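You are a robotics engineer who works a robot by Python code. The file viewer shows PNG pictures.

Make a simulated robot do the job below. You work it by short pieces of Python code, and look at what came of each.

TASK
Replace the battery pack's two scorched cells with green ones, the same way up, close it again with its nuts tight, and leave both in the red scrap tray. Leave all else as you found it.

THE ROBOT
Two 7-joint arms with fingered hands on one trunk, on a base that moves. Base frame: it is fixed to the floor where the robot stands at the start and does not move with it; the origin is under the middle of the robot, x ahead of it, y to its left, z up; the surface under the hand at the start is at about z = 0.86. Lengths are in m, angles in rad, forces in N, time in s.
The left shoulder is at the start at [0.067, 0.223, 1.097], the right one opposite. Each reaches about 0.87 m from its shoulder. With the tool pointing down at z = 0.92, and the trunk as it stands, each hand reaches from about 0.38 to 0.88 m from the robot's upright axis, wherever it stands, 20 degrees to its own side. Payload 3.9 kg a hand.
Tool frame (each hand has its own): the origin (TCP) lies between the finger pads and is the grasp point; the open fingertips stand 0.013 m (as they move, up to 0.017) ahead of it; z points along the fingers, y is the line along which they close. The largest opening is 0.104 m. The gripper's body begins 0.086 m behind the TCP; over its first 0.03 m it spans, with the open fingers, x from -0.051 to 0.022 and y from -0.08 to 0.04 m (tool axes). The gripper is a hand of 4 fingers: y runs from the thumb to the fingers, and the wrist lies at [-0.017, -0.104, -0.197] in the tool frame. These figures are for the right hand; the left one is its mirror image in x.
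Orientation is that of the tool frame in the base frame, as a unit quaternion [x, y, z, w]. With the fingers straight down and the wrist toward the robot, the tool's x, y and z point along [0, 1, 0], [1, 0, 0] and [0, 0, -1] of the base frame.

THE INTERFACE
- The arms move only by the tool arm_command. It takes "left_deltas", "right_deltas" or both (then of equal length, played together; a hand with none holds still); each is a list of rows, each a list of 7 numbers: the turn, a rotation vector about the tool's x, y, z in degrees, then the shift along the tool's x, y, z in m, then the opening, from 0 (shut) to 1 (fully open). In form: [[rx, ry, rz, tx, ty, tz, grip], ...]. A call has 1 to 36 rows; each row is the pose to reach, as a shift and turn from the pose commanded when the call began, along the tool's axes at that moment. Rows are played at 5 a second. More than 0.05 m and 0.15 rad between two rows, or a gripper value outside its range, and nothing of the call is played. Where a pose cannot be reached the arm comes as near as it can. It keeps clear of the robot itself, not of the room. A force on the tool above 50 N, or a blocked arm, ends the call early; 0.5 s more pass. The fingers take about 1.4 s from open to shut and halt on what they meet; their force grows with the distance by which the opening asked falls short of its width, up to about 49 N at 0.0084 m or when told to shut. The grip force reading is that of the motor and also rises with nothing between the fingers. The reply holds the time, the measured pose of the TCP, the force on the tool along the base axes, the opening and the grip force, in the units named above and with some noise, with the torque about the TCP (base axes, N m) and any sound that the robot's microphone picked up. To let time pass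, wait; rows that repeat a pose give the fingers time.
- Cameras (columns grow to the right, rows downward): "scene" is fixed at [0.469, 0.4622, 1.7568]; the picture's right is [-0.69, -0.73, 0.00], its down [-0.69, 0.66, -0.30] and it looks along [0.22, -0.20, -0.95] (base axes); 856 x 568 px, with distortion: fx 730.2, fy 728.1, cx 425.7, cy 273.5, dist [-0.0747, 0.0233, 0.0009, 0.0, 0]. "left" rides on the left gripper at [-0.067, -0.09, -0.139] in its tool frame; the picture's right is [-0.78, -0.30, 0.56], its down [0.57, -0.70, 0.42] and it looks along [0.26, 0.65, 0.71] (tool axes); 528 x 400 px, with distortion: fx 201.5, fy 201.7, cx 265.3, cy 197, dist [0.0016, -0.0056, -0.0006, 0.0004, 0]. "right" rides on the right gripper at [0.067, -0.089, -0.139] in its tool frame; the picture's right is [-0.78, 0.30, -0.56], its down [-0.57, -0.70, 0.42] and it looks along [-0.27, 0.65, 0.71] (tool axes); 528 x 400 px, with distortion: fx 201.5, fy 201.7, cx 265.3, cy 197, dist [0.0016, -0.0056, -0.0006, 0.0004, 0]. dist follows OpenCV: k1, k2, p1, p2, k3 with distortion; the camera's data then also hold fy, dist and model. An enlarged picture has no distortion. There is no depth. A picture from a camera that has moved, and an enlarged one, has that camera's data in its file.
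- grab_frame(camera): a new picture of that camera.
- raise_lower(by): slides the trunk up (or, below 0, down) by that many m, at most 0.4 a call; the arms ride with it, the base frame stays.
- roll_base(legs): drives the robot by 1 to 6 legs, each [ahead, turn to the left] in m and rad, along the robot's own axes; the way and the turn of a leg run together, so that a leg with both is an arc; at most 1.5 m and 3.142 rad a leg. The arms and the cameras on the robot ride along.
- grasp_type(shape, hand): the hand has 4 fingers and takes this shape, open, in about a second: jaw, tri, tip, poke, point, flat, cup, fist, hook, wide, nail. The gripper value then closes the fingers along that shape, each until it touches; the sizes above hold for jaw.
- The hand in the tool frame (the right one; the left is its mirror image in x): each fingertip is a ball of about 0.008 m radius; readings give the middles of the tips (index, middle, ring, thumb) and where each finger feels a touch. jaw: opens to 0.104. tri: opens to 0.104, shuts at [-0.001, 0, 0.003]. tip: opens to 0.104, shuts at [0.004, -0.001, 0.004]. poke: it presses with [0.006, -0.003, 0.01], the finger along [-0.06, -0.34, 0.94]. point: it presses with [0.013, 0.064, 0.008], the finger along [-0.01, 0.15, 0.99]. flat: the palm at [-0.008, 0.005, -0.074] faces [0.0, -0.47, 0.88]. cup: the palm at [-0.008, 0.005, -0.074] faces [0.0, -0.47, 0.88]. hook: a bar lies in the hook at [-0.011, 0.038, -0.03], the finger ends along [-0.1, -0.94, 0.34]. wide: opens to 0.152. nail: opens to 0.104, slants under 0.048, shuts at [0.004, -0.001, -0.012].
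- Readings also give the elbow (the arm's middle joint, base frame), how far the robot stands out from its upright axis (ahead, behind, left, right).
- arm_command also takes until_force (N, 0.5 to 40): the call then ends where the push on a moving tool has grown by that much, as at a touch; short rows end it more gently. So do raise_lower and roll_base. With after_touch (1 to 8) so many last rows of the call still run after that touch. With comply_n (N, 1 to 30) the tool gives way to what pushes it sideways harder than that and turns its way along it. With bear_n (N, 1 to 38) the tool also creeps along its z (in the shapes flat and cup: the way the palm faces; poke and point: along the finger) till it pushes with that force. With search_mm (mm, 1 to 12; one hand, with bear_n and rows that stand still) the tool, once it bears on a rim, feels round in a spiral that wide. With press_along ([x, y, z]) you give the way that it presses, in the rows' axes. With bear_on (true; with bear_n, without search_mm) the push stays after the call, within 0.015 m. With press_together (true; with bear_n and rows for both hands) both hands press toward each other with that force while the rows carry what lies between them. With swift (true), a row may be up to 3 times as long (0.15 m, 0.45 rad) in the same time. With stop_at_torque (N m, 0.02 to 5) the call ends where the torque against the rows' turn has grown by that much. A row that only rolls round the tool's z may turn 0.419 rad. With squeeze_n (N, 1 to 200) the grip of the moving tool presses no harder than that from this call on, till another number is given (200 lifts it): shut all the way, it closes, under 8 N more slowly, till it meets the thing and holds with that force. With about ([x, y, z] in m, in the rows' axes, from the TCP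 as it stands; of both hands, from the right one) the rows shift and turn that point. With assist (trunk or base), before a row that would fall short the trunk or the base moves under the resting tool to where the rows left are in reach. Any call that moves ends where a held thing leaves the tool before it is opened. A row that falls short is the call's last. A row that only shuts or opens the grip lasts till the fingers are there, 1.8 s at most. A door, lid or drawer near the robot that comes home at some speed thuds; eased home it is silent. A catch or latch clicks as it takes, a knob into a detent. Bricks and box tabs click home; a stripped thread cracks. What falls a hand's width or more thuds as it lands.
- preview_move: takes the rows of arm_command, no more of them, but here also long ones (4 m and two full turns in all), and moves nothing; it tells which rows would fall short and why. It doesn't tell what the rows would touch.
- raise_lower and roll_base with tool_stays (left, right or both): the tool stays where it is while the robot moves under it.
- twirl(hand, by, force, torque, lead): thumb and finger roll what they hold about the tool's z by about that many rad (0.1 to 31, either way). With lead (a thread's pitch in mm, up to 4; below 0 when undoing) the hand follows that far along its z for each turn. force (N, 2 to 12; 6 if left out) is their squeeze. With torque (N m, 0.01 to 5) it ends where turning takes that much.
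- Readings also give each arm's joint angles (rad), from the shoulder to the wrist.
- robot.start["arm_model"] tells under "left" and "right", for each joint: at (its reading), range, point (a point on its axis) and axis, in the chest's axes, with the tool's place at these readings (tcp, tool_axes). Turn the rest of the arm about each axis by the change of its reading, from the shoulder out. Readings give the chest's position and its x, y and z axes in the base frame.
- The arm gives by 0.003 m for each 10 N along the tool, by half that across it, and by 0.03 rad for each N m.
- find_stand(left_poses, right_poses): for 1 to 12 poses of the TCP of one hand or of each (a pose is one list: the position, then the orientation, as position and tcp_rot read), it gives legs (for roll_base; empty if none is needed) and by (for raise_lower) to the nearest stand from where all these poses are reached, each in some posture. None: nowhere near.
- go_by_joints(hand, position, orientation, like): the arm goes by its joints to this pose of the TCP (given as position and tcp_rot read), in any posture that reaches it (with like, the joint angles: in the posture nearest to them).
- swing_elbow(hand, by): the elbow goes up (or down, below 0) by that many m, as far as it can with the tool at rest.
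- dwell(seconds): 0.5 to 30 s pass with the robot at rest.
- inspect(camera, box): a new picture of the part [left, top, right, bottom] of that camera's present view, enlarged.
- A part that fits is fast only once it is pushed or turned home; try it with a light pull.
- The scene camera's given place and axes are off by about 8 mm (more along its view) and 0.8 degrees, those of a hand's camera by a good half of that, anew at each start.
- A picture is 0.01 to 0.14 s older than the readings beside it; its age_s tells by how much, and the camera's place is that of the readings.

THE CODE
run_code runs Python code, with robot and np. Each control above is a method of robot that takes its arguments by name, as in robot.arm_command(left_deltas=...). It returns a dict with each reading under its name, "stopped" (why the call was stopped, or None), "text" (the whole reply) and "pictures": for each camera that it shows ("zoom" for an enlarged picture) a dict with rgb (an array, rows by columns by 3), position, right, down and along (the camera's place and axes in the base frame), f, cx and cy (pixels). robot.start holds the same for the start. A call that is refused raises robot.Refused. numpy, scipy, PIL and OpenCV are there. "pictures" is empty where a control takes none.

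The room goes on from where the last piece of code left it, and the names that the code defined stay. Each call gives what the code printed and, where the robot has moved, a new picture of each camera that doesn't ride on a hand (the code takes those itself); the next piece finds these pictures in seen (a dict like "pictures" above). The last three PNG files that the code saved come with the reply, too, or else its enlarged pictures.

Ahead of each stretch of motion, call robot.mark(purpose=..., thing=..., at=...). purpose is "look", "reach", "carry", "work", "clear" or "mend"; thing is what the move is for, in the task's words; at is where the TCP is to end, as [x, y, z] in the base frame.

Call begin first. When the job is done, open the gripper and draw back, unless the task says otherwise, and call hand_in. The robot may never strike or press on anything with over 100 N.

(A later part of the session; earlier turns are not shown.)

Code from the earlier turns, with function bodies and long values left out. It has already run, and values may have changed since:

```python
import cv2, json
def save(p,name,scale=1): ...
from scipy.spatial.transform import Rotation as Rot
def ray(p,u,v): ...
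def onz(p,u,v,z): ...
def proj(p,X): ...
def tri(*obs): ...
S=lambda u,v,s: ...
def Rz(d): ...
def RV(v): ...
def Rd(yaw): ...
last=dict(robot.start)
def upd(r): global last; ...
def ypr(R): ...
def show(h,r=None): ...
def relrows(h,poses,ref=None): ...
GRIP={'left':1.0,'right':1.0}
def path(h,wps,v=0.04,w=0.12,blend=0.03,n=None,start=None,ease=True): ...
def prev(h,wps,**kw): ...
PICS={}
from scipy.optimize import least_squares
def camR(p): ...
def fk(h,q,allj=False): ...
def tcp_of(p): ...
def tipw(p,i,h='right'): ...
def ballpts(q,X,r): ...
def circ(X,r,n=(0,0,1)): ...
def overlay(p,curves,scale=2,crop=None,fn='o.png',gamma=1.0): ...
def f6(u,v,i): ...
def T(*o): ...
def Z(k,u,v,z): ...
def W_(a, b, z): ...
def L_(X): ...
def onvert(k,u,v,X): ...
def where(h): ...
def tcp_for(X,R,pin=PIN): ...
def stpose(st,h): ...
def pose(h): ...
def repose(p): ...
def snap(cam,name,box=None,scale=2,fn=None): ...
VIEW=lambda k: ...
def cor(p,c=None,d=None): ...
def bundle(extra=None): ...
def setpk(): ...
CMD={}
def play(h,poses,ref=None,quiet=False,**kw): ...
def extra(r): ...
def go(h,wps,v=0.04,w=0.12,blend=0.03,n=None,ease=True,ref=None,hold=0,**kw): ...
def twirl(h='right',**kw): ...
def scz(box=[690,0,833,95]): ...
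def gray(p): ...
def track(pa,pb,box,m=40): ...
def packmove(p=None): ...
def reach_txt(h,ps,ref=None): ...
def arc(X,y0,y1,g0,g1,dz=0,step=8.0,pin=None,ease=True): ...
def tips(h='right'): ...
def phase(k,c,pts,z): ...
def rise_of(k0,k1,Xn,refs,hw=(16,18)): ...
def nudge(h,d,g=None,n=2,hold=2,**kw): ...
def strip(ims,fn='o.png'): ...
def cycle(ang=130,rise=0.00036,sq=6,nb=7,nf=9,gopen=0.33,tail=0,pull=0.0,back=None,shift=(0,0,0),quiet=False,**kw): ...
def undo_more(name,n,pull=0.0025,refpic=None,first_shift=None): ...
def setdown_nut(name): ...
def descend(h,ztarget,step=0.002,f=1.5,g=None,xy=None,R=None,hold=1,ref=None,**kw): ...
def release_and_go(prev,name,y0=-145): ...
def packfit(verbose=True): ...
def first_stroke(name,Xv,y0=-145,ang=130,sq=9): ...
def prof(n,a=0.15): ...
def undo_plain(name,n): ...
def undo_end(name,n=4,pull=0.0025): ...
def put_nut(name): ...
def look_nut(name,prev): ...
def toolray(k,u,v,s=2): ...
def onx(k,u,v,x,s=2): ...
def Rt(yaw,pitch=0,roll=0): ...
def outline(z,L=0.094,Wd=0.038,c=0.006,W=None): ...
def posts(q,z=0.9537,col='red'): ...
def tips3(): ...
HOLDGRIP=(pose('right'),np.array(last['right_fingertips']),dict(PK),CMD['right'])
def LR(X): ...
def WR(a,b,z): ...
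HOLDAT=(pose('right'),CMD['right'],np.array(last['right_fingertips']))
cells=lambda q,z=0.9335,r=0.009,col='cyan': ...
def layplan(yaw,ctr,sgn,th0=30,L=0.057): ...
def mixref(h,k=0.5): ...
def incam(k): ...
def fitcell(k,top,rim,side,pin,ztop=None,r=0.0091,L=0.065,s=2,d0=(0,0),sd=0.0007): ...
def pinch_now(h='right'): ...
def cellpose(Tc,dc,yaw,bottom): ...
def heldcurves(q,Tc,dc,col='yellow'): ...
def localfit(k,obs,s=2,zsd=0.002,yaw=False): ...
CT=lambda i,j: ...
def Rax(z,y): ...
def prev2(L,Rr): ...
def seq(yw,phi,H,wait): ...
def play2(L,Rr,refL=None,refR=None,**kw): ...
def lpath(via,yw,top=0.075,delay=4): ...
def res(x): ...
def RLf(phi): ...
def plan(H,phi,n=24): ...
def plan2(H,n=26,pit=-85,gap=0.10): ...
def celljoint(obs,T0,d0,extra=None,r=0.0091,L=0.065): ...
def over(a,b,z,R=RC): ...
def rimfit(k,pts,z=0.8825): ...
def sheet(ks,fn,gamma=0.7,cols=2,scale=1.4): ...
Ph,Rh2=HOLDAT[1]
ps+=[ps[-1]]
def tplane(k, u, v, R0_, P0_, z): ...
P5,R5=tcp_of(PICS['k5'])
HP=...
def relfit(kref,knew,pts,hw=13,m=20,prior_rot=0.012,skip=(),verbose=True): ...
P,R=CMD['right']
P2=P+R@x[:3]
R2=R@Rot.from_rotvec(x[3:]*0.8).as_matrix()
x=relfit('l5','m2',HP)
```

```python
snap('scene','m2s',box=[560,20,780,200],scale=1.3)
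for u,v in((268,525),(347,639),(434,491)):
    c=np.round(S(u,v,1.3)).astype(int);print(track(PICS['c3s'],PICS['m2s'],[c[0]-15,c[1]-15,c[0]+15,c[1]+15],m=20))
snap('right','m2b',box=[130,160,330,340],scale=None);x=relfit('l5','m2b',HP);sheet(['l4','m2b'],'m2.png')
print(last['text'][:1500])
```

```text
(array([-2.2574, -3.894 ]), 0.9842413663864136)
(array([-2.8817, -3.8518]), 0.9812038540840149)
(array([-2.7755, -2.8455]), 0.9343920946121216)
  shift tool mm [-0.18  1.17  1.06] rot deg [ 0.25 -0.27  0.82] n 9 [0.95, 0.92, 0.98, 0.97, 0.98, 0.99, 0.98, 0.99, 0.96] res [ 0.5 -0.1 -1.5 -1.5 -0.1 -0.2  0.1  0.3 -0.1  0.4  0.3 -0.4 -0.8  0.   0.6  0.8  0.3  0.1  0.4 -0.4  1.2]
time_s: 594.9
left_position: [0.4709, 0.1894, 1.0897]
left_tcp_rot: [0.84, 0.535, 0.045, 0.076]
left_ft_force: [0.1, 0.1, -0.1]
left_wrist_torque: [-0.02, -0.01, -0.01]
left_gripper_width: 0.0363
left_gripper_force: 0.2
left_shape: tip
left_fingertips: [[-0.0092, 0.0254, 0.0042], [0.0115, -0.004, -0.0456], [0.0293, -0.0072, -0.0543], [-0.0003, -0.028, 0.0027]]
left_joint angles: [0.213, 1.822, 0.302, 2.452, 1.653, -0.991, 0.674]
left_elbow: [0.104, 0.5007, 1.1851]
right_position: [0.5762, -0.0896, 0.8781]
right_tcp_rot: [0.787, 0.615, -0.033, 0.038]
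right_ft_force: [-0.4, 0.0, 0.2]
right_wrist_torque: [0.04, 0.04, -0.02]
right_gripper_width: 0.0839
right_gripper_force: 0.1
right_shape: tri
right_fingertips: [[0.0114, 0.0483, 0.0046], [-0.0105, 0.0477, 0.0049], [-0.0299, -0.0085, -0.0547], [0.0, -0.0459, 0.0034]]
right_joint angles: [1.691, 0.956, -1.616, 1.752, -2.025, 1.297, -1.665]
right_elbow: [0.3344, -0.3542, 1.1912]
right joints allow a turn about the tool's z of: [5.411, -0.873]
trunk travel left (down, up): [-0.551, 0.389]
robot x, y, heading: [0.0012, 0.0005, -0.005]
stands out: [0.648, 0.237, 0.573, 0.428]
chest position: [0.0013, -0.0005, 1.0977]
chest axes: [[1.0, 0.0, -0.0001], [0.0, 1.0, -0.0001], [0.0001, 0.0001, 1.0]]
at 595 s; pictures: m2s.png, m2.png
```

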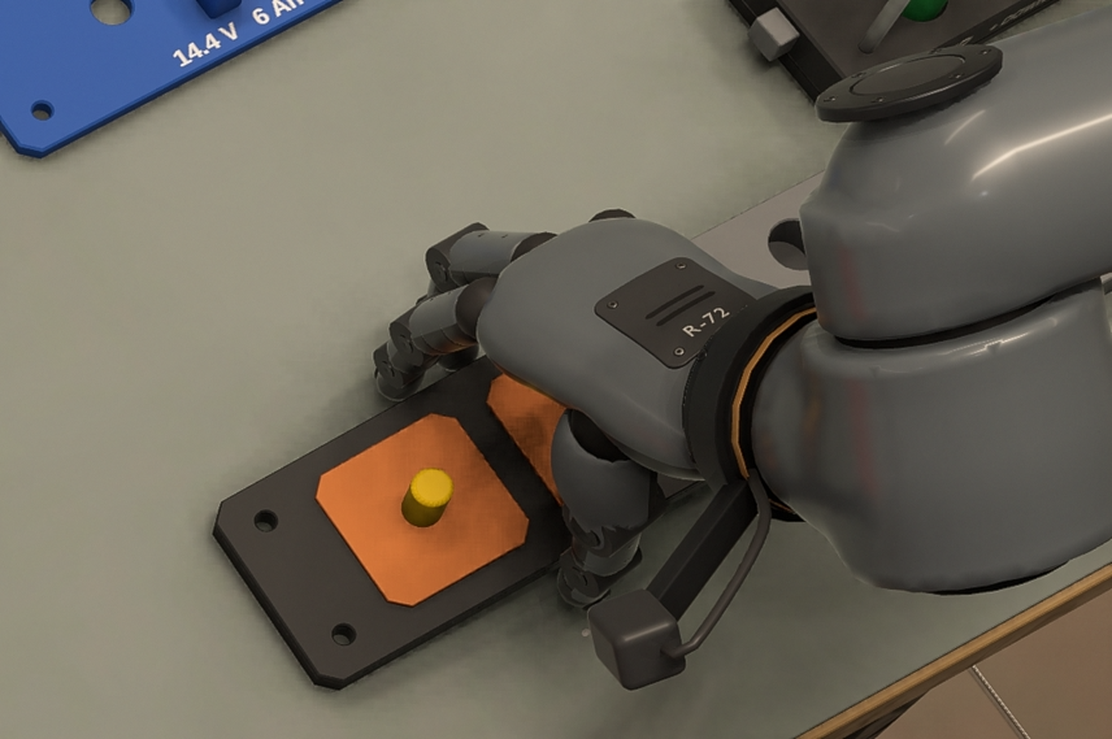

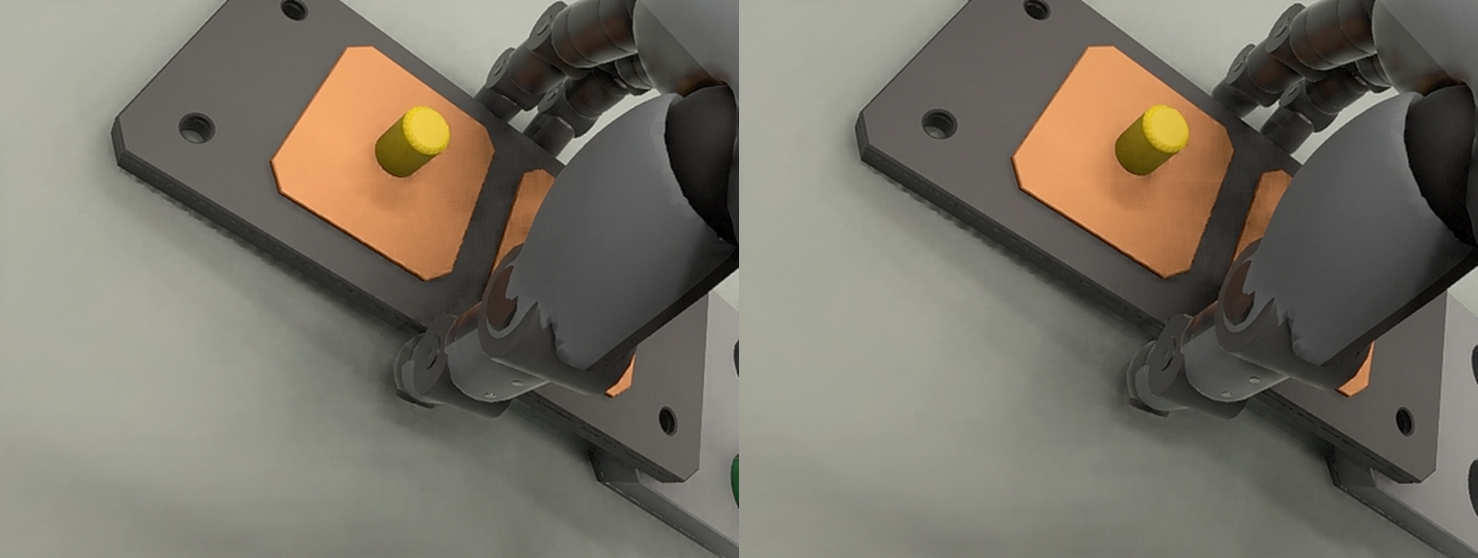

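```python
P,R=CMD['right'];P2=P+R@np.array([0,0.0003,0.0012]);R2=R@RV([0,0,0.5])
r=play('right',[(P2,R2,0.80),(P2,R2,0.0),(P2,R2,0.0),(P2,R2,0.0)],ref=(P,R),squeeze_n=16)
print(last['right_fingertips'])
snap('right','m3',box=[130,160,330,340],scale=None);x=relfit('l4','m3',HP);sheet(['l4','m3'],'m3.png')
```

```text
t=596.6 right p=[ 0.5759 -0.0905  0.8768] ypr=[-14.36  -0.87  -5.61] F=[-0.6, -0.8, 0.0] T=[0.0, 0.07, -0.04] w=0.0705 gf=16.4 stop=None
   >> left_mean force: [-0.01, -0.16, -0.27] | right_mean force: [0.21, -0.02, 0.05] | right_touch: [[0.0103, 0.0364, 0.0047], [-0.011, 0.0365, 0.004], -, [-0.0001, -0.0391, 0.0022]] | right joints allow a turn about the tool's z of: [5.236, -0.873]
[[0.0106, 0.0418, 0.0042], [-0.0101, 0.0422, 0.0046], [-0.0292, -0.0062, -0.059], [0.0001, -0.0454, 0.0025]]
  shift tool mm [-0.61 -1.05 -0.24] rot deg [-0.17 -0.3   0.03] n 9 [0.96, 0.99, 0.98, 0.97, 0.99, 1.0, 0.98, 0.99, 0.96] res [-0.5 -0.1 -0.3 -0.3  0.3 -0.4 -0.7  0.6  0.5 -0.7 -0.1  0.2  0.9  0.4  0.2  0.3 -0.2  0.1 -0.2 -0.4  0. ]
at 597 s; pictures: scene, m3.png
```

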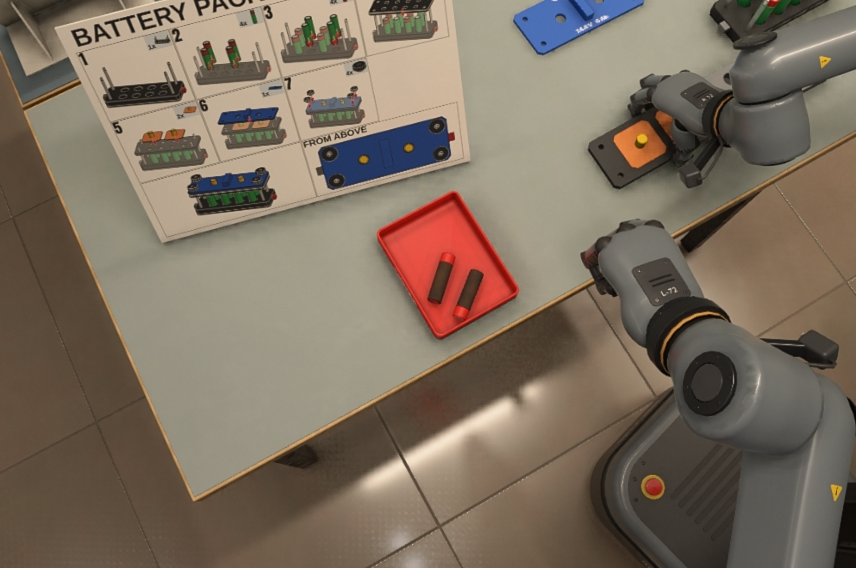

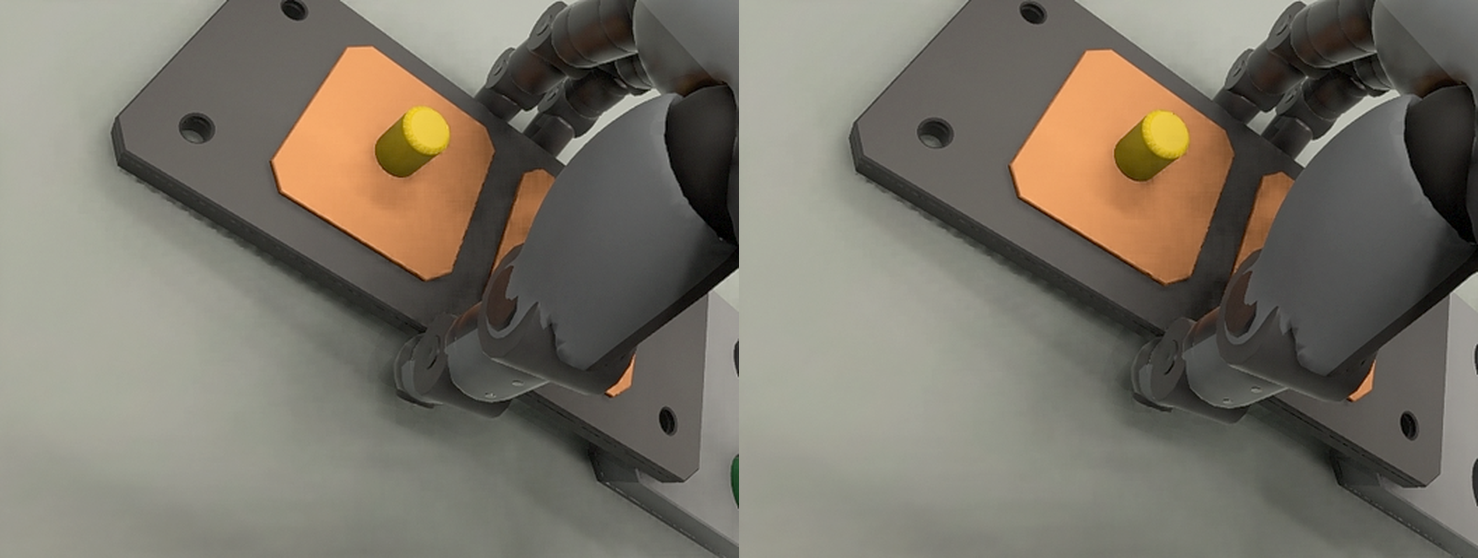

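```python
Pg_,Rg_=HOLDGRIP[3]
robot.mark(purpose='carry',thing='cell holder of the battery pack',at=[float(x) for x in Pg_])
P,R=CMD['right']
ps=[(P+[0,0,z],R@RV([0,a,0]),0) for z,a in((0.002,0),(0.006,0),(0.013,0.5),(0.022,1.5),(0.030,2.6),(0.035,3.2))]
r=play('right',ps+[ps[-1]]*2,ref=(P,R))
snap('right','m4',box=[130,160,330,340],scale=None);x=relfit('k8','m4',HP);sheet(['k8','m4'],'m4.png')
```

```text
t=598.3 right p=[ 0.5777 -0.0901  0.9123] ypr=[-14.77  -0.91  -2.58] F=[0.1, -1.3, -2.6] T=[-0.01, 0.02, 0.02] w=0.0697 gf=16.3 stop=None
   >> left_mean force: [-0.21, 0.57, -0.15] | right_mean force: [-0.51, 0.46, -2.48] | right_touch: [[0.0111, 0.0373, 0.0048], [-0.0106, 0.0374, 0.004], -, [-0.0001, -0.0385, 0.0018]] | right joints allow a turn about the tool's z of: [5.411, -0.873]
  shift tool mm [-0.63 -0.84 -0.53] rot deg [ 0.14 -1.54 -0.15] n 8 [0.97, 0.98, 0.98, 0.96, 0.99, 0.99, 0.97, 0.98, 0.39] res [ 0.  -1.4  0.6 -0.1 -0.2 -0.1 -0.1 -0.2 -0.1  0.3 -0.3  0.8  0.5  0.  -0.3  0.2  0.2 -2.2 -0.2]
at 598 s; pictures: scene, m4.png
```

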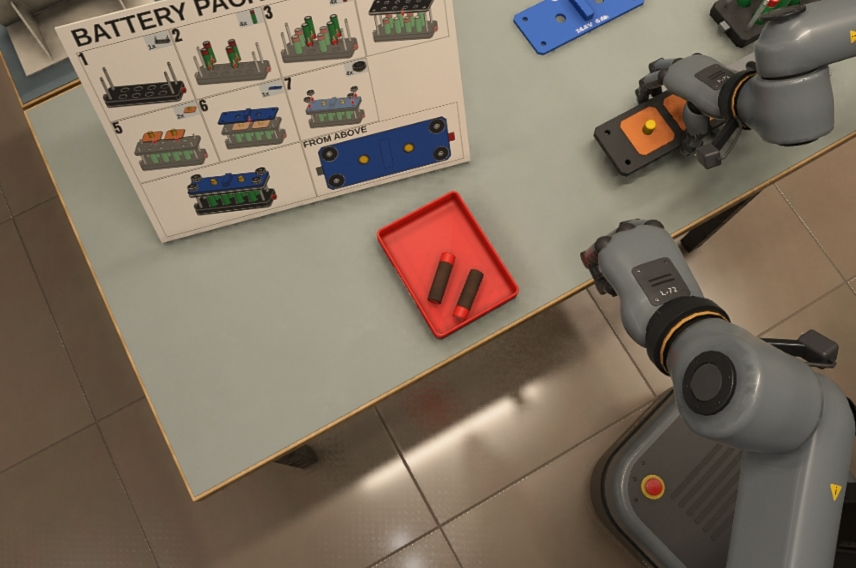

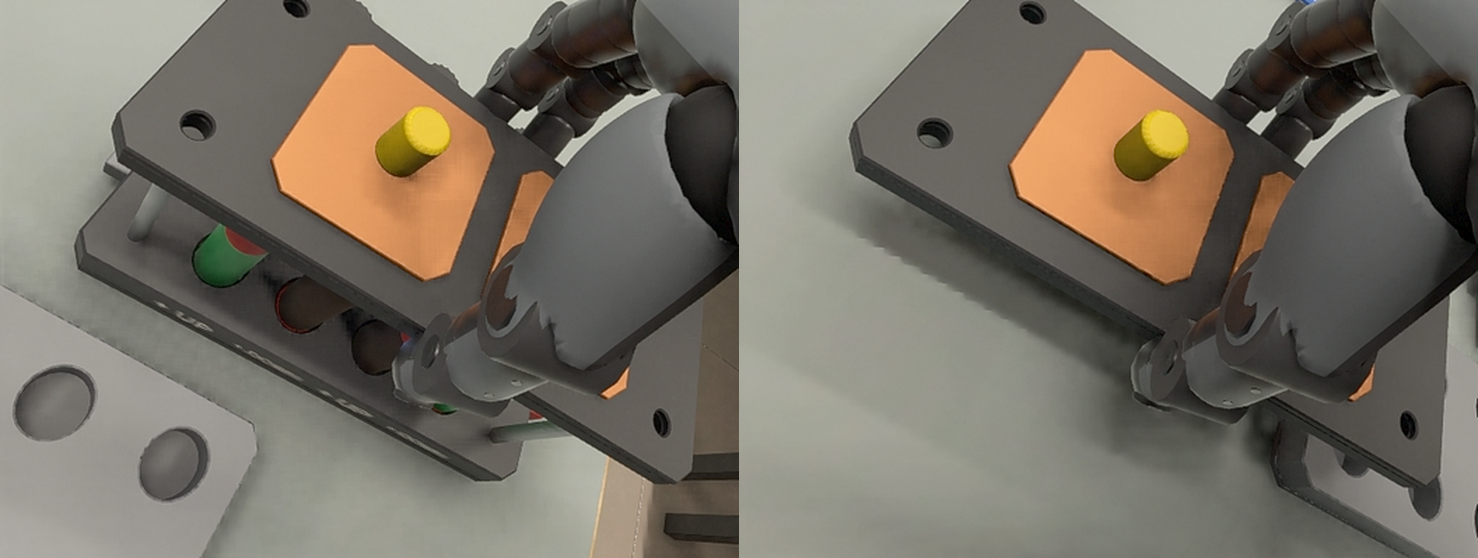

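```python
def T4(x): M=np.eye(4);M[:3,:3]=Rot.from_rotvec(x[3:]).as_matrix();M[:3,3]=x[:3];return M
def X6(M): return np.r_[M[:3,3],Rot.from_matrix(M[:3,:3]).as_rotvec()]
def PT4(P,R): M=np.eye(4);M[:3,:3]=R;M[:3,3]=P;return M
def ap(M,X): return np.asarray(X)@M[:3,:3].T+M[:3,3]
def featsw(k,items):
    """items: (u,v,point on plane (world at k),normal (world at k)[,hw]) -> tool-frame features"""
    t=incam(k);P,R=tcp_of(PICS[k]);out=[]
    for it in items:
        u,v,p0,n=it[:4];p0=R.T@(np.array(p0)-P);n=R.T@np.array(n,float);o,d=ray(t,*S(u,v,2));out.append((o+d*((p0-o)@n)/(d@n),n,it[4] if len(it)>4 else 12))
    return out
def gray2(p): return cv2.GaussianBlur(np.sqrt(np.asarray(p['rgb']).astype(np.float32).mean(2)),(0,0),0.8)
def fitw(kref,knew,F,M0=None,m=14,prior=(0.02,0.02,0.02),it=3,thr=0.8,verbose=True,sig=0.4):
    ta=incam(kref);tb=incam(knew);ga=gray2(PICS[kref]);gb=gray2(PICS[knew]);M=np.eye(4) if M0 is None else M0.copy();Mp=M.copy()
    for k in range(it):
        Xs=[];uv=[];sc=[];Mi=np.linalg.inv(M);mm=m if k==0 else 6
        for X,n,hw in F:
            Xn=ap(M,X);nn=M[:3,:3]@n;c=proj(tb,Xn)[0];ci=np.round(c).astype(int)
            l,t_,r_,b_=max(0,ci[0]-hw),max(0,ci[1]-hw),min(gb.shape[1],ci[0]+hw+1),min(gb.shape[0],ci[1]+hw+1)
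            if r_-l<hw+3 or b_-t_<hw+3: sc.append(0);continue
            U,V=np.meshgrid(np.arange(l,r_),np.arange(t_,b_))
            D=((U-tb['cx'])/tb['f'])[...,None]*tb['right']+((V-tb['cy'])/tb.get('fy',tb['f']))[...,None]*tb['down']+tb['along'];o=tb['position']
            Y=o+D*(((Xn-o)@nn)/(D@nn))[...,None];w=proj(ta,ap(Mi,Y.reshape(-1,3))).reshape(*U.shape,2).astype(np.float32)
            tp=cv2.remap(ga,w[...,0],w[...,1],cv2.INTER_CUBIC,borderMode=cv2.BORDER_REPLICATE)
            gp=cv2.copyMakeBorder(gb,mm,mm,mm,mm,cv2.BORDER_REPLICATE)
            res=cv2.matchTemplate(gp[t_:b_+2*mm,l:r_+2*mm],tp,cv2.TM_CCOEFF_NORMED);_,mx,_,(x,y)=cv2.minMaxLoc(res);sc.append(round(float(mx),2))
            if mx<thr or not(0<x<res.shape[1]-1 and 0<y<res.shape[0]-1): sc[-1]=-sc[-1];continue
            sub=lambda v:0.5*(v[0]-v[2])/(v[0]-2*v[1]+v[2])
            Xs.append(X);uv.append(c+[x+sub(res[y,x-1:x+2])-mm,y+sub(res[y-1:y+2,x])-mm])
        Xs=np.array(Xs);uv=np.array(uv)
        def res_(x):
            Mx=T4(x);return np.r_[((proj(tb,ap(Mx,Xs))-uv)/sig).ravel(),Rot.from_matrix(Mx[:3,:3]@Mp[:3,:3].T).as_rotvec()/np.array(prior)]
        s=least_squares(res_,X6(M),x_scale=1e-3,loss='soft_l1');M=T4(s.x)
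    if verbose: print('  ',kref,'->',knew,'mm',np.round(s.x[:3]*1000,2),'deg',np.round(np.degrees(s.x[3:]),2),sc,'rms',np.round(np.sqrt(np.mean(s.fun**2)),2))
    return M
def Mread(ka,kb): return np.linalg.inv(PT4(*tcp_of(PICS[kb])))@PT4(*tcp_of(PICS[ka]))
overlay(cor('k6'),[],fn='k6.png',gamma=0.6);overlay(cor('k8'),[],fn='k8.png',gamma=0.6)
```

```text
at 598 s; pictures: k6.png, k8.png
```

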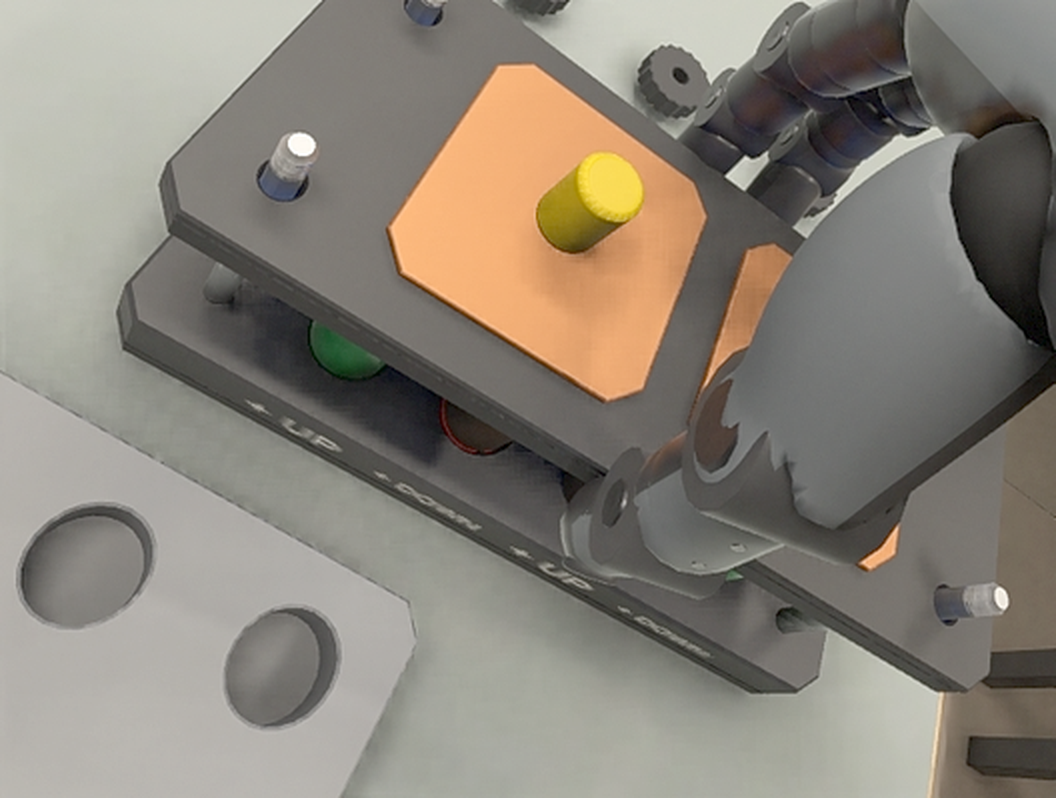

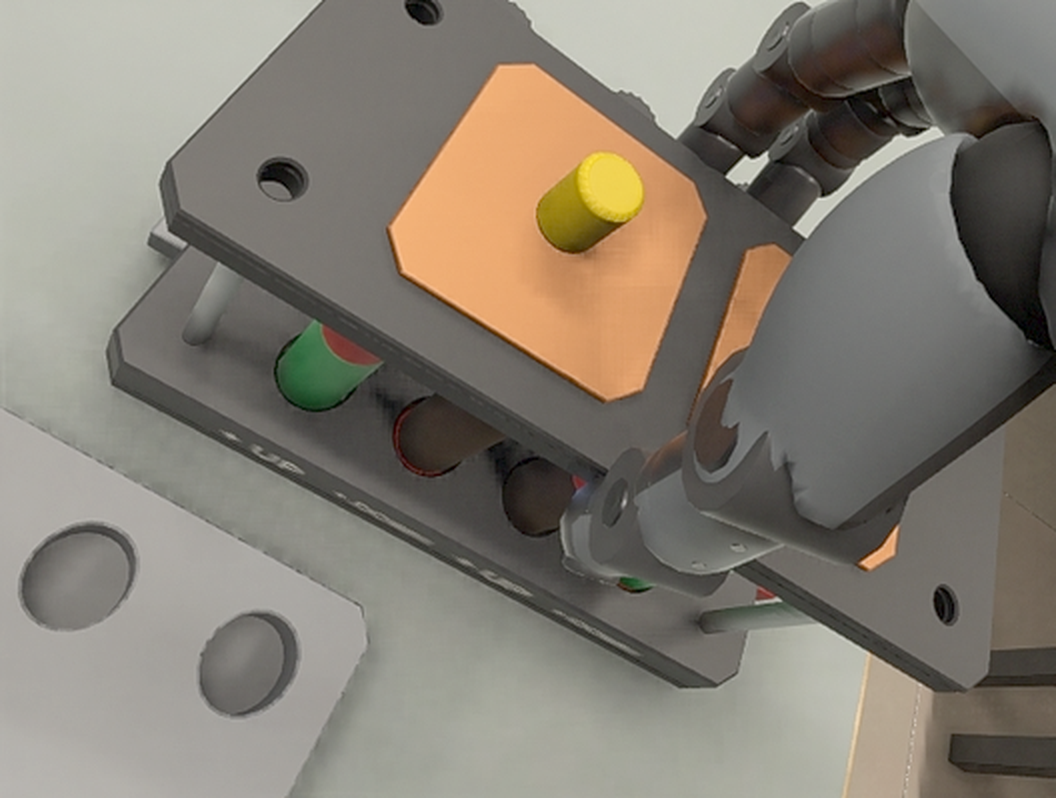

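```python
up=(0,0,1);nb=W_(0,-1,0)-W_(0,0,0)
zb=(0,0,0.8825)
# near side face of the base: through the top edge seen in k6
e1=Z('k6',137,322,0.8825);e2=Z('k6',795,690,0.8825);print(L_(e1),L_(e2))
FB=featsw('k6',[(128,300,zb,up,11),(220,292,zb,up,8),(335,355,zb,up,12),(790,621,zb,up,7),(800,682,zb,up,11),(300,428,e1,nb,16),(425,500,e1,nb,16),(665,636,e1,nb,16),(126,345,e1,nb,10),(752,688,e1,nb,8)])
M68=fitw('k6','k8',FB,Mread('k6','k8'),prior=(0.003,0.003,0.01));print(X6(Mread('k6','k8'))*1000)
M67=fitw('k6','k7',FB,Mread('k6','k7'),prior=(0.003,0.003,0.01));print(X6(Mread('k6','k7'))*1000)
M65=fitw('k6','k5',FB,Mread('k6','k5'),prior=(0.003,0.003,0.01));print(X6(Mread('k6','k5'))*1000)
P8,R8=tcp_of(PICS['k8']);zh=P8[2]+0.0022
FH=featsw('k8',[(283,178,(0,0,zh),up,16),(423,14,(0,0,zh),up,12),(945,604,(0,0,zh),up,12),(610,186,(0,0,zh+0.0187),up,20),(168,172,(0,0,zh),up,10),(392,240,(0,0,zh+.0015),up,14),(622,396,(0,0,zh+.0015),up,14),(515,68,(0,0,zh+.0015),up,14),(700,200,(0,0,zh+.0015),up,10),(982,672,(0,0,zh),up,8)])
for k in('k5','k6','k7','l4','m3','m4'): Mh=fitw('k8',k,FH,prior=(0.05,0.05,0.05))
overlay(cor('k7'),[],fn='k7.png',gamma=0.6)
```

```text
[-0.0885 -0.037   0.8825] [ 0.0879 -0.0378  0.8825]
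   k6 -> k8 mm [ 0.06  1.05 35.42] deg [0.04 0.07 0.01] [0.99, 0.96, 0.87, 0.88, 0.99, 0.87, 0.97, 0.94, 0.99, 0.99] rms 2.39
[ 1.479   0.7866 34.2129  0.4481 -0.1639  0.22  ]
   k6 -> k7 mm [0.43 0.   9.31] deg [-0.01 -0.03  0.05] [1.0, 0.96, 0.96, 0.94, 1.0, 0.98, 0.99, 0.99, 1.0, 1.0] rms 0.39
[ 1.051   0.0713  9.4027 -0.6578 -0.9808 -0.0099]
   k6 -> k5 mm [-0.02  0.46 -2.11] deg [-0.    0.01  0.01] [1.0, 0.95, 0.96, 0.95, 1.0, 0.98, 0.99, 0.91, 1.0, 1.0] rms 1.21
[ 0.433   0.1311 -1.6986  0.7928  0.5883 -0.8069]
   k8 -> k5 mm [ 0.07  0.03 -0.33] deg [ 0.29 -0.91  0.01] [-0.6, -0.73, -0.68, 1.0, 1.0, 1.0, 1.0, 1.0, 1.0, 0.98] rms 0.13
   k8 -> k6 mm [ 0.01 -0.   -0.05] deg [ 0.05 -0.12 -0.01] [-0.5, -0.73, -0.73, 1.0, 1.0, 1.0, 0.99, 1.0, 1.0, 0.95] rms 0.28
   k8 -> k7 mm [ 0.06 -0.02 -0.04] deg [ 0.01 -0.13  0.05] [-0.15, -0.26, -0.3, 1.0, 1.0, 1.0, 0.99, 1.0, 1.0, 0.98] rms 0.1
   k8 -> l4 mm [-0.11  0.1  -0.48] deg [ 0.4  -1.12 -0.26] [0.97, 0.98, 1.0, 0.97, 0.98, 1.0, 0.98, 1.0, 0.99, 0.13] rms 0.45
   k8 -> m3 mm [-0.78 -0.84 -0.51] deg [ 0.24 -1.53 -0.22] [0.97, 0.93, 1.0, 0.97, 0.98, 1.0, 0.97, 1.0, 0.98, 0.16] rms 0.83
   k8 -> m4 mm [-0.66 -0.83 -0.45] deg [ 0.35 -1.55 -0.17] [0.99, 0.92, 1.0, 0.98, 0.99, 1.0, 0.98, 1.0, 0.99, -0.31] rms 0.6
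at 598 s; pictures: k7.png
```

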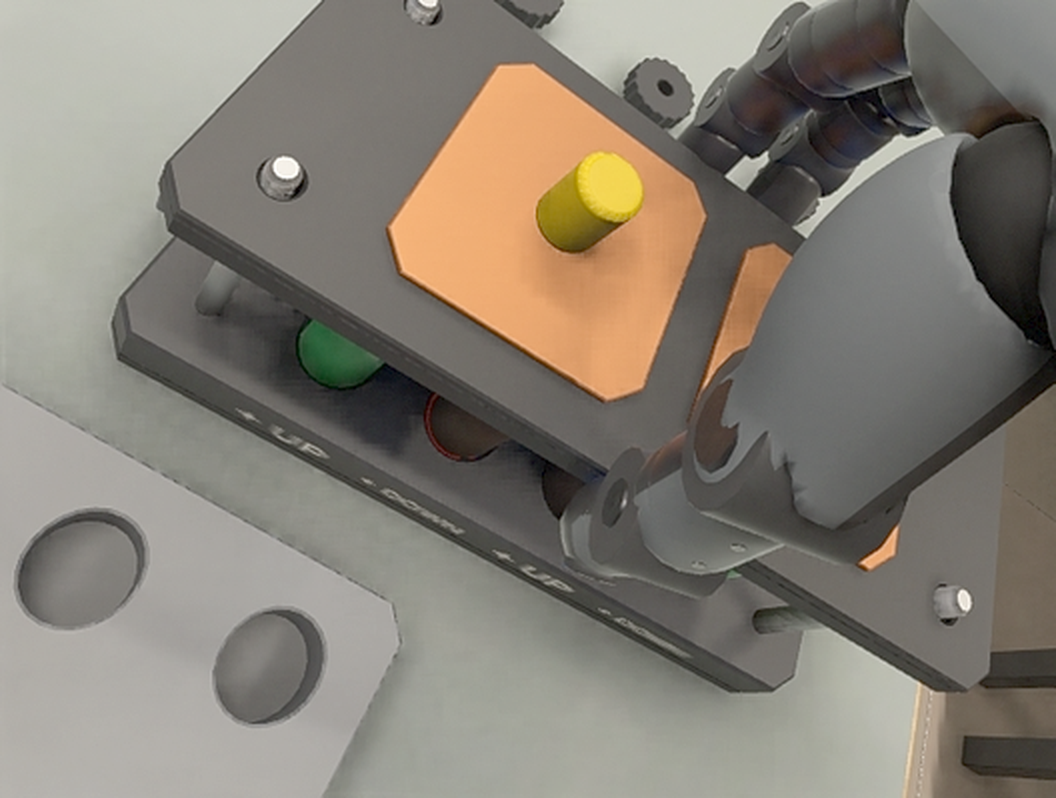

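```python
FB2=[f for i,f in enumerate(FB) if i not in(5,6,7)]
M68=fitw('k6','k8',FB2,Mread('k6','k8'),prior=(0.003,0.003,0.01));M67=fitw('k6','k7',FB2,Mread('k6','k7'),prior=(0.003,0.003,0.01));M65=fitw('k6','k5',FB2,Mread('k6','k5'),prior=(0.003,0.003,0.01))
FH2=FH[:9]
M85h=fitw('k8','k5',FH,prior=(0.05,0.05,0.05))
# pack axes at the holder's top middle, in k5's tool frame
ea=W_(1,0,0)-W_(0,0,0);eb=W_(0,1,0)-W_(0,0,0)
Kp=np.linalg.inv(PT4(P5,R5))@PT4(W_(0,0,0.9372),np.stack([ea,eb,[0,0,1]],1))
def holdrel(k,Mb0=None,Mh0=None,FBs=None,FHs=None):
    Mb=fitw('k6',k,FBs or FB2,Mread('k6',k) if Mb0 is None else Mb0,prior=(0.003,0.003,0.01));Mh=fitw('k8',k,FHs or FH2,Mh0,prior=(0.05,0.05,0.05))
    Bn=Mb@np.linalg.inv(M65)@Kp;Hn=Mh@np.linalg.inv(M85h)@Kp;D=X6(np.linalg.inv(Bn)@Hn)
    print('  holder over seat: a,b,z mm',np.round(D[:3]*1000,2),'rot deg',np.round(np.degrees(D[3:]),2));return Bn,Hn,Mb,Mh
for k in('k6','k7','k8'): holdrel(k)
Mh4=fitw('k8','m4',FH2,prior=(0.05,0.05,0.05));H4=Mh4@np.linalg.inv(M85h)@Kp
Wt=PT4(W_(0,0,0.9372+0.034),np.stack([ea,eb,[0,0,1]],1))@np.linalg.inv(H4)
print(Wt[:3,3],ypr(Wt[:3,:3]))
```

```text
k6 -> k8 mm [ 0.09  1.12 35.41] deg [ 0.03 -0.    0.07] [0.99, 0.96, 0.87, 0.88, 0.99, 0.99, 0.99] rms 2.15
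   k6 -> k7 mm [0.44 0.01 9.29] deg [-0.02 -0.03  0.05] [1.0, 0.97, 0.96, 0.94, 1.0, 1.0, 1.0] rms 0.43
   k6 -> k5 mm [-0.01  0.42 -2.2 ] deg [ 0.02 -0.    0.01] [1.0, 0.96, 0.95, 0.95, 1.0, 1.0, 1.0] rms 1.09
   k8 -> k5 mm [ 0.07  0.03 -0.33] deg [ 0.29 -0.91  0.01] [-0.6, -0.73, -0.68, 1.0, 1.0, 1.0, 1.0, 1.0, 1.0, 0.98] rms 0.13
   k6 -> k6 mm [-0.  0. -0.] deg [ 0. -0. -0.] [1.0, 1.0, 1.0, 1.0, 1.0, 1.0, 1.0] rms 0.11
   k8 -> k6 mm [-0.02  0.    0.02] deg [-0.07 -0.11  0.05] [-0.48, -0.74, -0.75, 1.0, 1.0, 1.0, 0.99, 1.0, 1.0] rms 0.1
  holder over seat: a,b,z mm [0.12 0.36 1.87] rot deg [ 0.35  0.79 -0.04]
   k6 -> k7 mm [0.44 0.01 9.29] deg [-0.02 -0.03  0.05] [1.0, 0.97, 0.96, 0.94, 1.0, 1.0, 1.0] rms 0.43
   k8 -> k7 mm [ 0.06 -0.04 -0.01] deg [ 0.02 -0.09  0.06] [-0.15, -0.26, -0.3, 1.0, 1.0, 1.0, 0.99, 1.0, 1.0] rms 0.1
  holder over seat: a,b,z mm [ 0.49  0.2  11.19] rot deg [ 0.24  0.85 -0.  ]
   k6 -> k8 mm [ 0.09  1.12 35.41] deg [ 0.03 -0.    0.07] [0.99, 0.96, 0.87, 0.88, 0.99, 0.99, 0.99] rms 2.15
   k8 -> k8 mm [ 0. -0.  0.] deg [ 0.02  0.   -0.  ] [1.0, 1.0, 1.0, 1.0, 1.0, 1.0, 1.0, 1.0, 1.0] rms 0.04
  holder over seat: a,b,z mm [ 0.17 -1.22 37.29] rot deg [0.29 0.91 0.08]
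   k8 -> m4 mm [-0.66 -0.83 -0.45] deg [ 0.35 -1.55 -0.17] [0.99, 0.92, 1.0, 0.98, 0.99, 1.0, 0.98, 1.0, 0.99] rms 0.6
[ 0.6057 -0.3907  0.9689] [-12.5743  -0.7903   0.6213]
at 598 s; pictures: none, as the robot has not moved
```

```python
Pt,Rt_=Wt[:3,3].copy(),Wt[:3,:3].copy();P,R=CMD['right']
ps=path('right',[(np.array([0.585,-0.135,0.980]),Rt_,0),(Pt+[-0.002,0.02,0.012],Rt_,0),(Pt,Rt_,0)],v=0.028,blend=0.025,start=(P,R));ps+=[ps[-1]]*2
print([np.round(p[0],3).tolist() for p in ps[2:9]])
r=play('right',ps,ref=(P,R))
snap('right','m5',box=[130,160,330,340],scale=None);sheet(['k8','m5'],'m5.png',gamma=0.6)
Bn,Hn,Mb,Mh=holdrel('m5',Mh0=Mh4)
```

```text
[[0.582, -0.112, 0.946], [0.584, -0.127, 0.967], [0.586, -0.147, 0.978], [0.588, -0.172, 0.98], [0.59, -0.199, 0.98], [0.592, -0.225, 0.98], [0.594, -0.251, 0.98]]
t=602.0 right p=[ 0.605  -0.392   0.9684] ypr=[-12.34  -0.77   0.41] F=[0.1, 0.1, -3.3] T=[-0.04, -0.02, -0.01] w=0.0697 gf=16.3 stop=None
   >> left_mean force: [-0.42, -0.65, 0.02] | right_mean force: [-0.24, -0.27, -2.68] | right_touch: [[0.0108, 0.0371, 0.0043], [-0.0109, 0.037, 0.0046], -, [-0.0007, -0.04, 0.0021]] | right joints allow a turn about the tool's z of: [2.443, -0.175]
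   k6 -> m5 mm [-0.53 -0.73 31.24] deg [ 0.08 -0.34 -0.02] [0.98, 0.97, 0.88, 0.94, 1.0, 0.99, 1.0] rms 1.07
   k8 -> m5 mm [-0.62 -0.83 -0.42] deg [ 0.36 -1.49 -0.17] [1.0, 0.93, 1.0, 1.0, 1.0, 1.0, 0.99, 1.0, 1.0] rms 0.49
  holder over seat: a,b,z mm [ 0.33 -0.16 33.53] rot deg [-0.01 -0.25  0.15]
at 602 s; pictures: scene, m5.png
```

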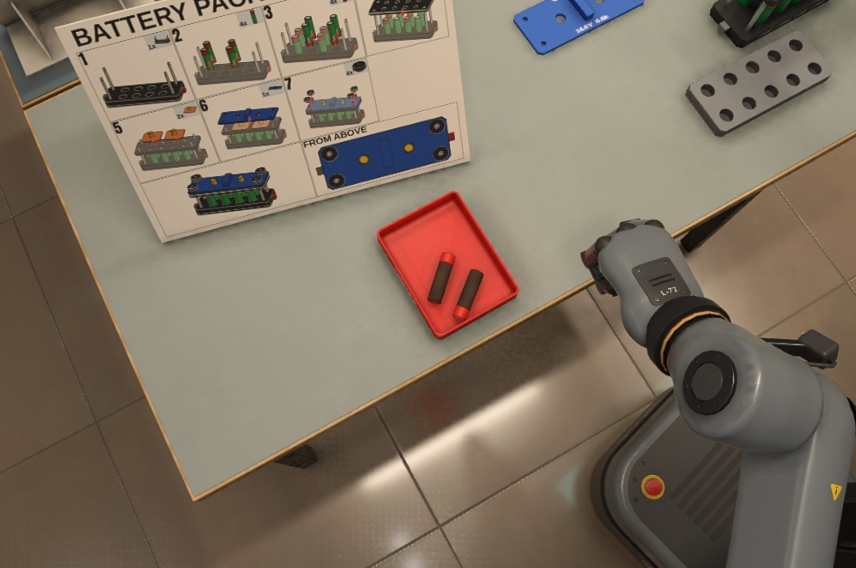

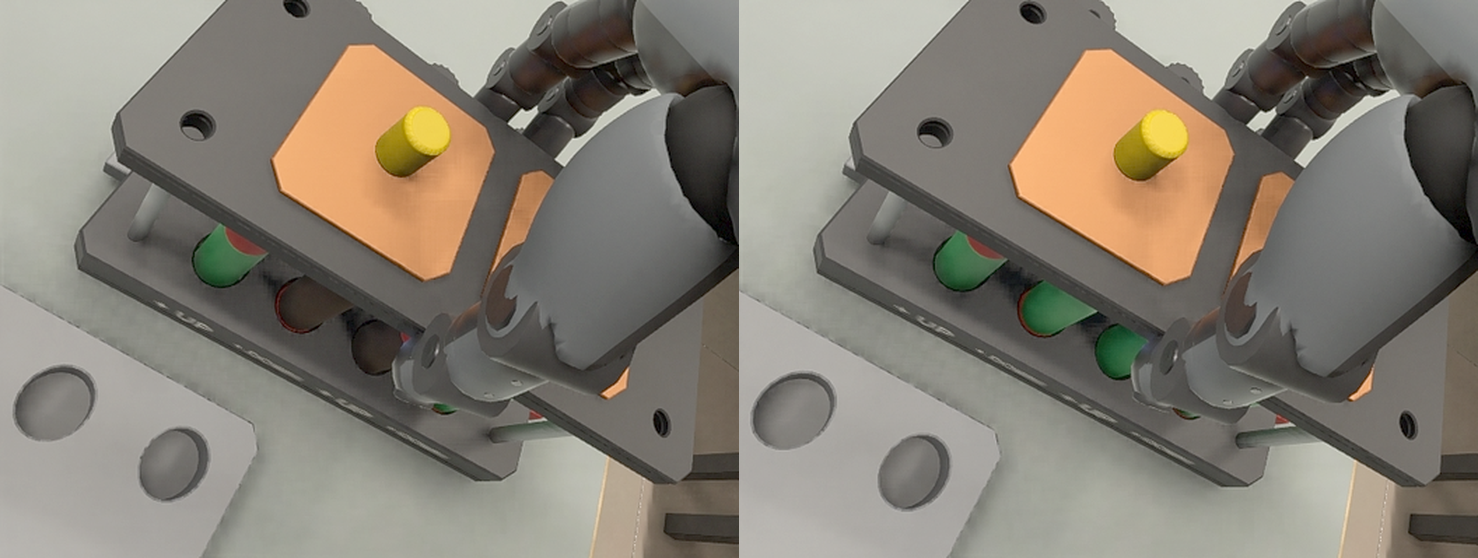

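```python
P,R=CMD['right'];d=eb*0.0003;R2=Rz(-0.1)@R
zs=np.cumsum([0.003,0.003,0.0025,0.002,0.002,0.003,0.003,0.003])
r=play('right',[(P+d+[0,0,-z],R2,0) for z in zs],ref=(P,R),until_force=1.8)
if r['stopped']: CMD['right']=pose('right')
snap('right','m6',box=[130,160,330,340],scale=None);sheet(['k7','m6'],'m6.png',gamma=0.6)
Bn,Hn,Mb,Mh=holdrel('m6',Mh0=Mh,FHs=FH[3:])
```

```text
t=605.1 right p=[ 0.6054 -0.3913  0.9462] ypr=[-12.34  -0.77   0.41] F=[0.6, -1.9, -3.1] T=[-0.01, 0.03, -0.04] w=0.0696 gf=15.9 stop=stopped in row 8 (right hand): the force on the tool changed by as much as was asked; the commanded pose now lies on the row's line, as far along as the tool got
   >> right_touch: [[0.0115, 0.0368, 0.0042], [-0.0106, 0.0369, 0.004], -, [-0.0004, -0.0384, 0.0014]] | right joints allow a turn about the tool's z of: [2.618, -0.175] | stopped in row 8 (right hand): the force on the tool changed by as much as was asked; the commanded pose now lies on the row's line, as far along as the tool got
   k6 -> m6 mm [-1.19 -0.52  9.81] deg [ 0.08 -0.37 -0.13] [1.0, 0.99, 0.96, 0.95, 1.0, 1.0, 1.0] rms 0.44
   k8 -> m6 mm [-0.68 -0.6  -0.49] deg [ 0.41 -1.1  -0.34] [1.0, 1.0, 1.0, 0.99, 1.0, 1.0, 0.95] rms 0.4
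  holder over seat: a,b,z mm [-0.37  0.15 12.18] rot deg [-0.06  0.16  0.21]
at 605 s; pictures: scene, m6.png
```

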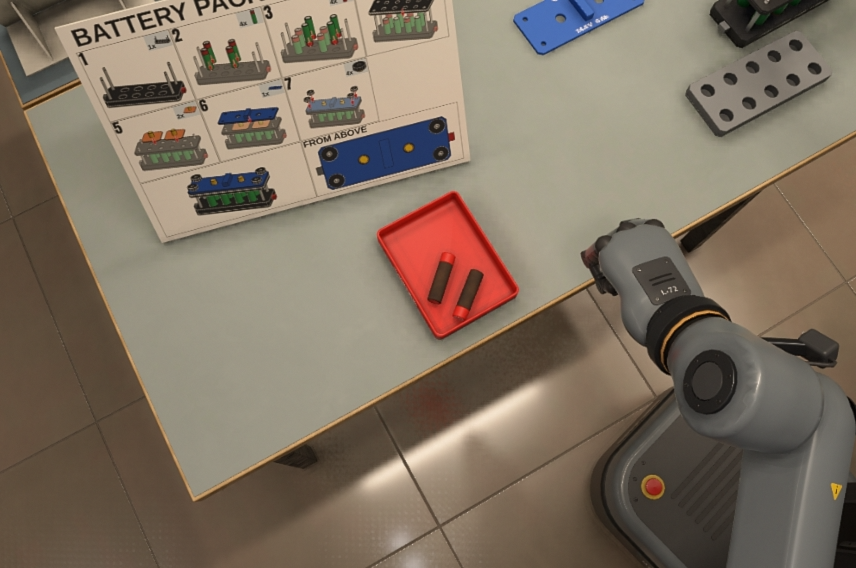

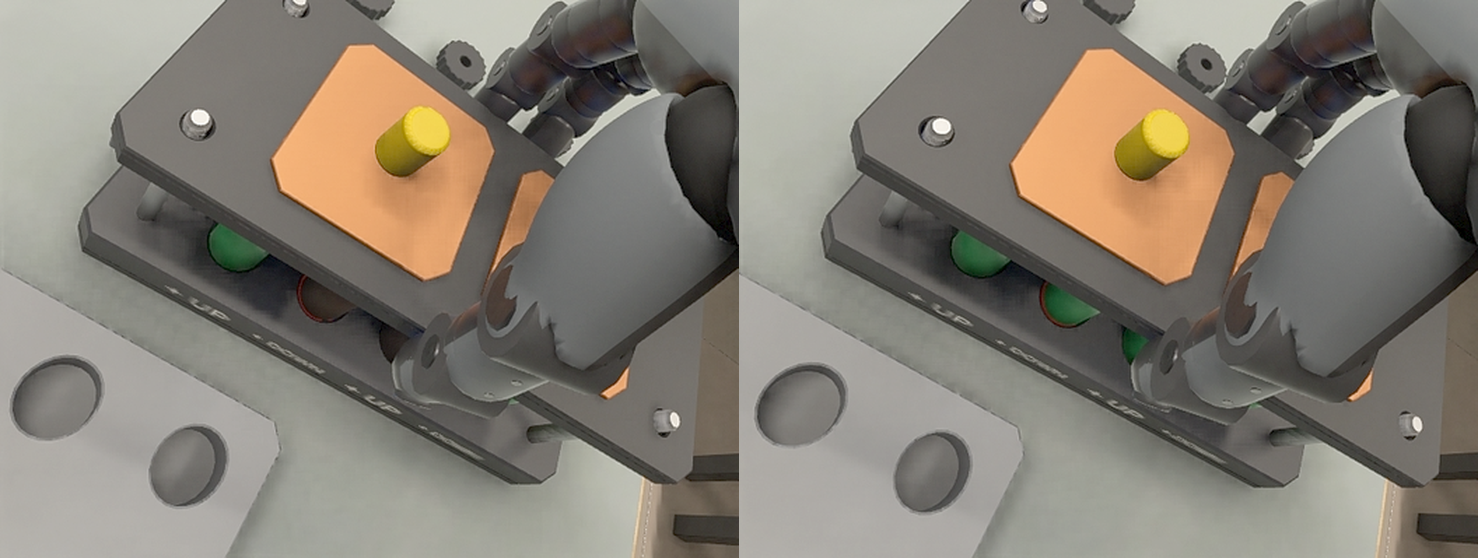

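```python
P,R=CMD['right'];d=ea*0.0008;R2=Rz(-0.15)@R
zs=np.cumsum([0.0015,0.002,0.002,0.0015,0.0015,0.0015,0.0012,0.001,0.0008])
r=play('right',[(P+d+[0,0,-z],R2,0) for z in zs],ref=(P,R),until_force=3.5)
if r['stopped']: CMD['right']=pose('right')
snap('right','m7',box=[130,160,330,340],scale=None);sheet(['k5','m7'],'m7.png',gamma=0.6)
Bn,Hn,Mb,Mh=holdrel('m7',Mh0=Mh,FHs=FH[3:])
```

```text
t=607.0 right p=[ 0.6053 -0.3901  0.9338] ypr=[-12.34  -0.77   0.41] F=[0.3, -1.0, -0.7] T=[-0.03, -0.02, -0.06] w=0.0696 gf=16.2 stop=None
   >> right_touch: [[0.0113, 0.0368, 0.0037], [-0.0112, 0.0373, 0.005], -, [0.0001, -0.0394, 0.0021]] | right joints allow a turn about the tool's z of: [2.618, -0.175]
   k6 -> m7 mm [-1.33 -0.37 -2.41] deg [ 0.09 -0.38 -0.11] [1.0, 0.96, 0.95, 0.95, 0.99, 1.0, 0.99] rms 0.86
   k8 -> m7 mm [-0.74 -0.53 -0.69] deg [ 0.52 -1.39 -0.23] [1.0, 1.0, 1.0, 0.99, 1.0, 1.0, 0.94] rms 0.63
  holder over seat: a,b,z mm [-0.53  0.24  0.16] rot deg [-0.16 -0.1   0.11]
at 607 s; pictures: scene, m7.png
```

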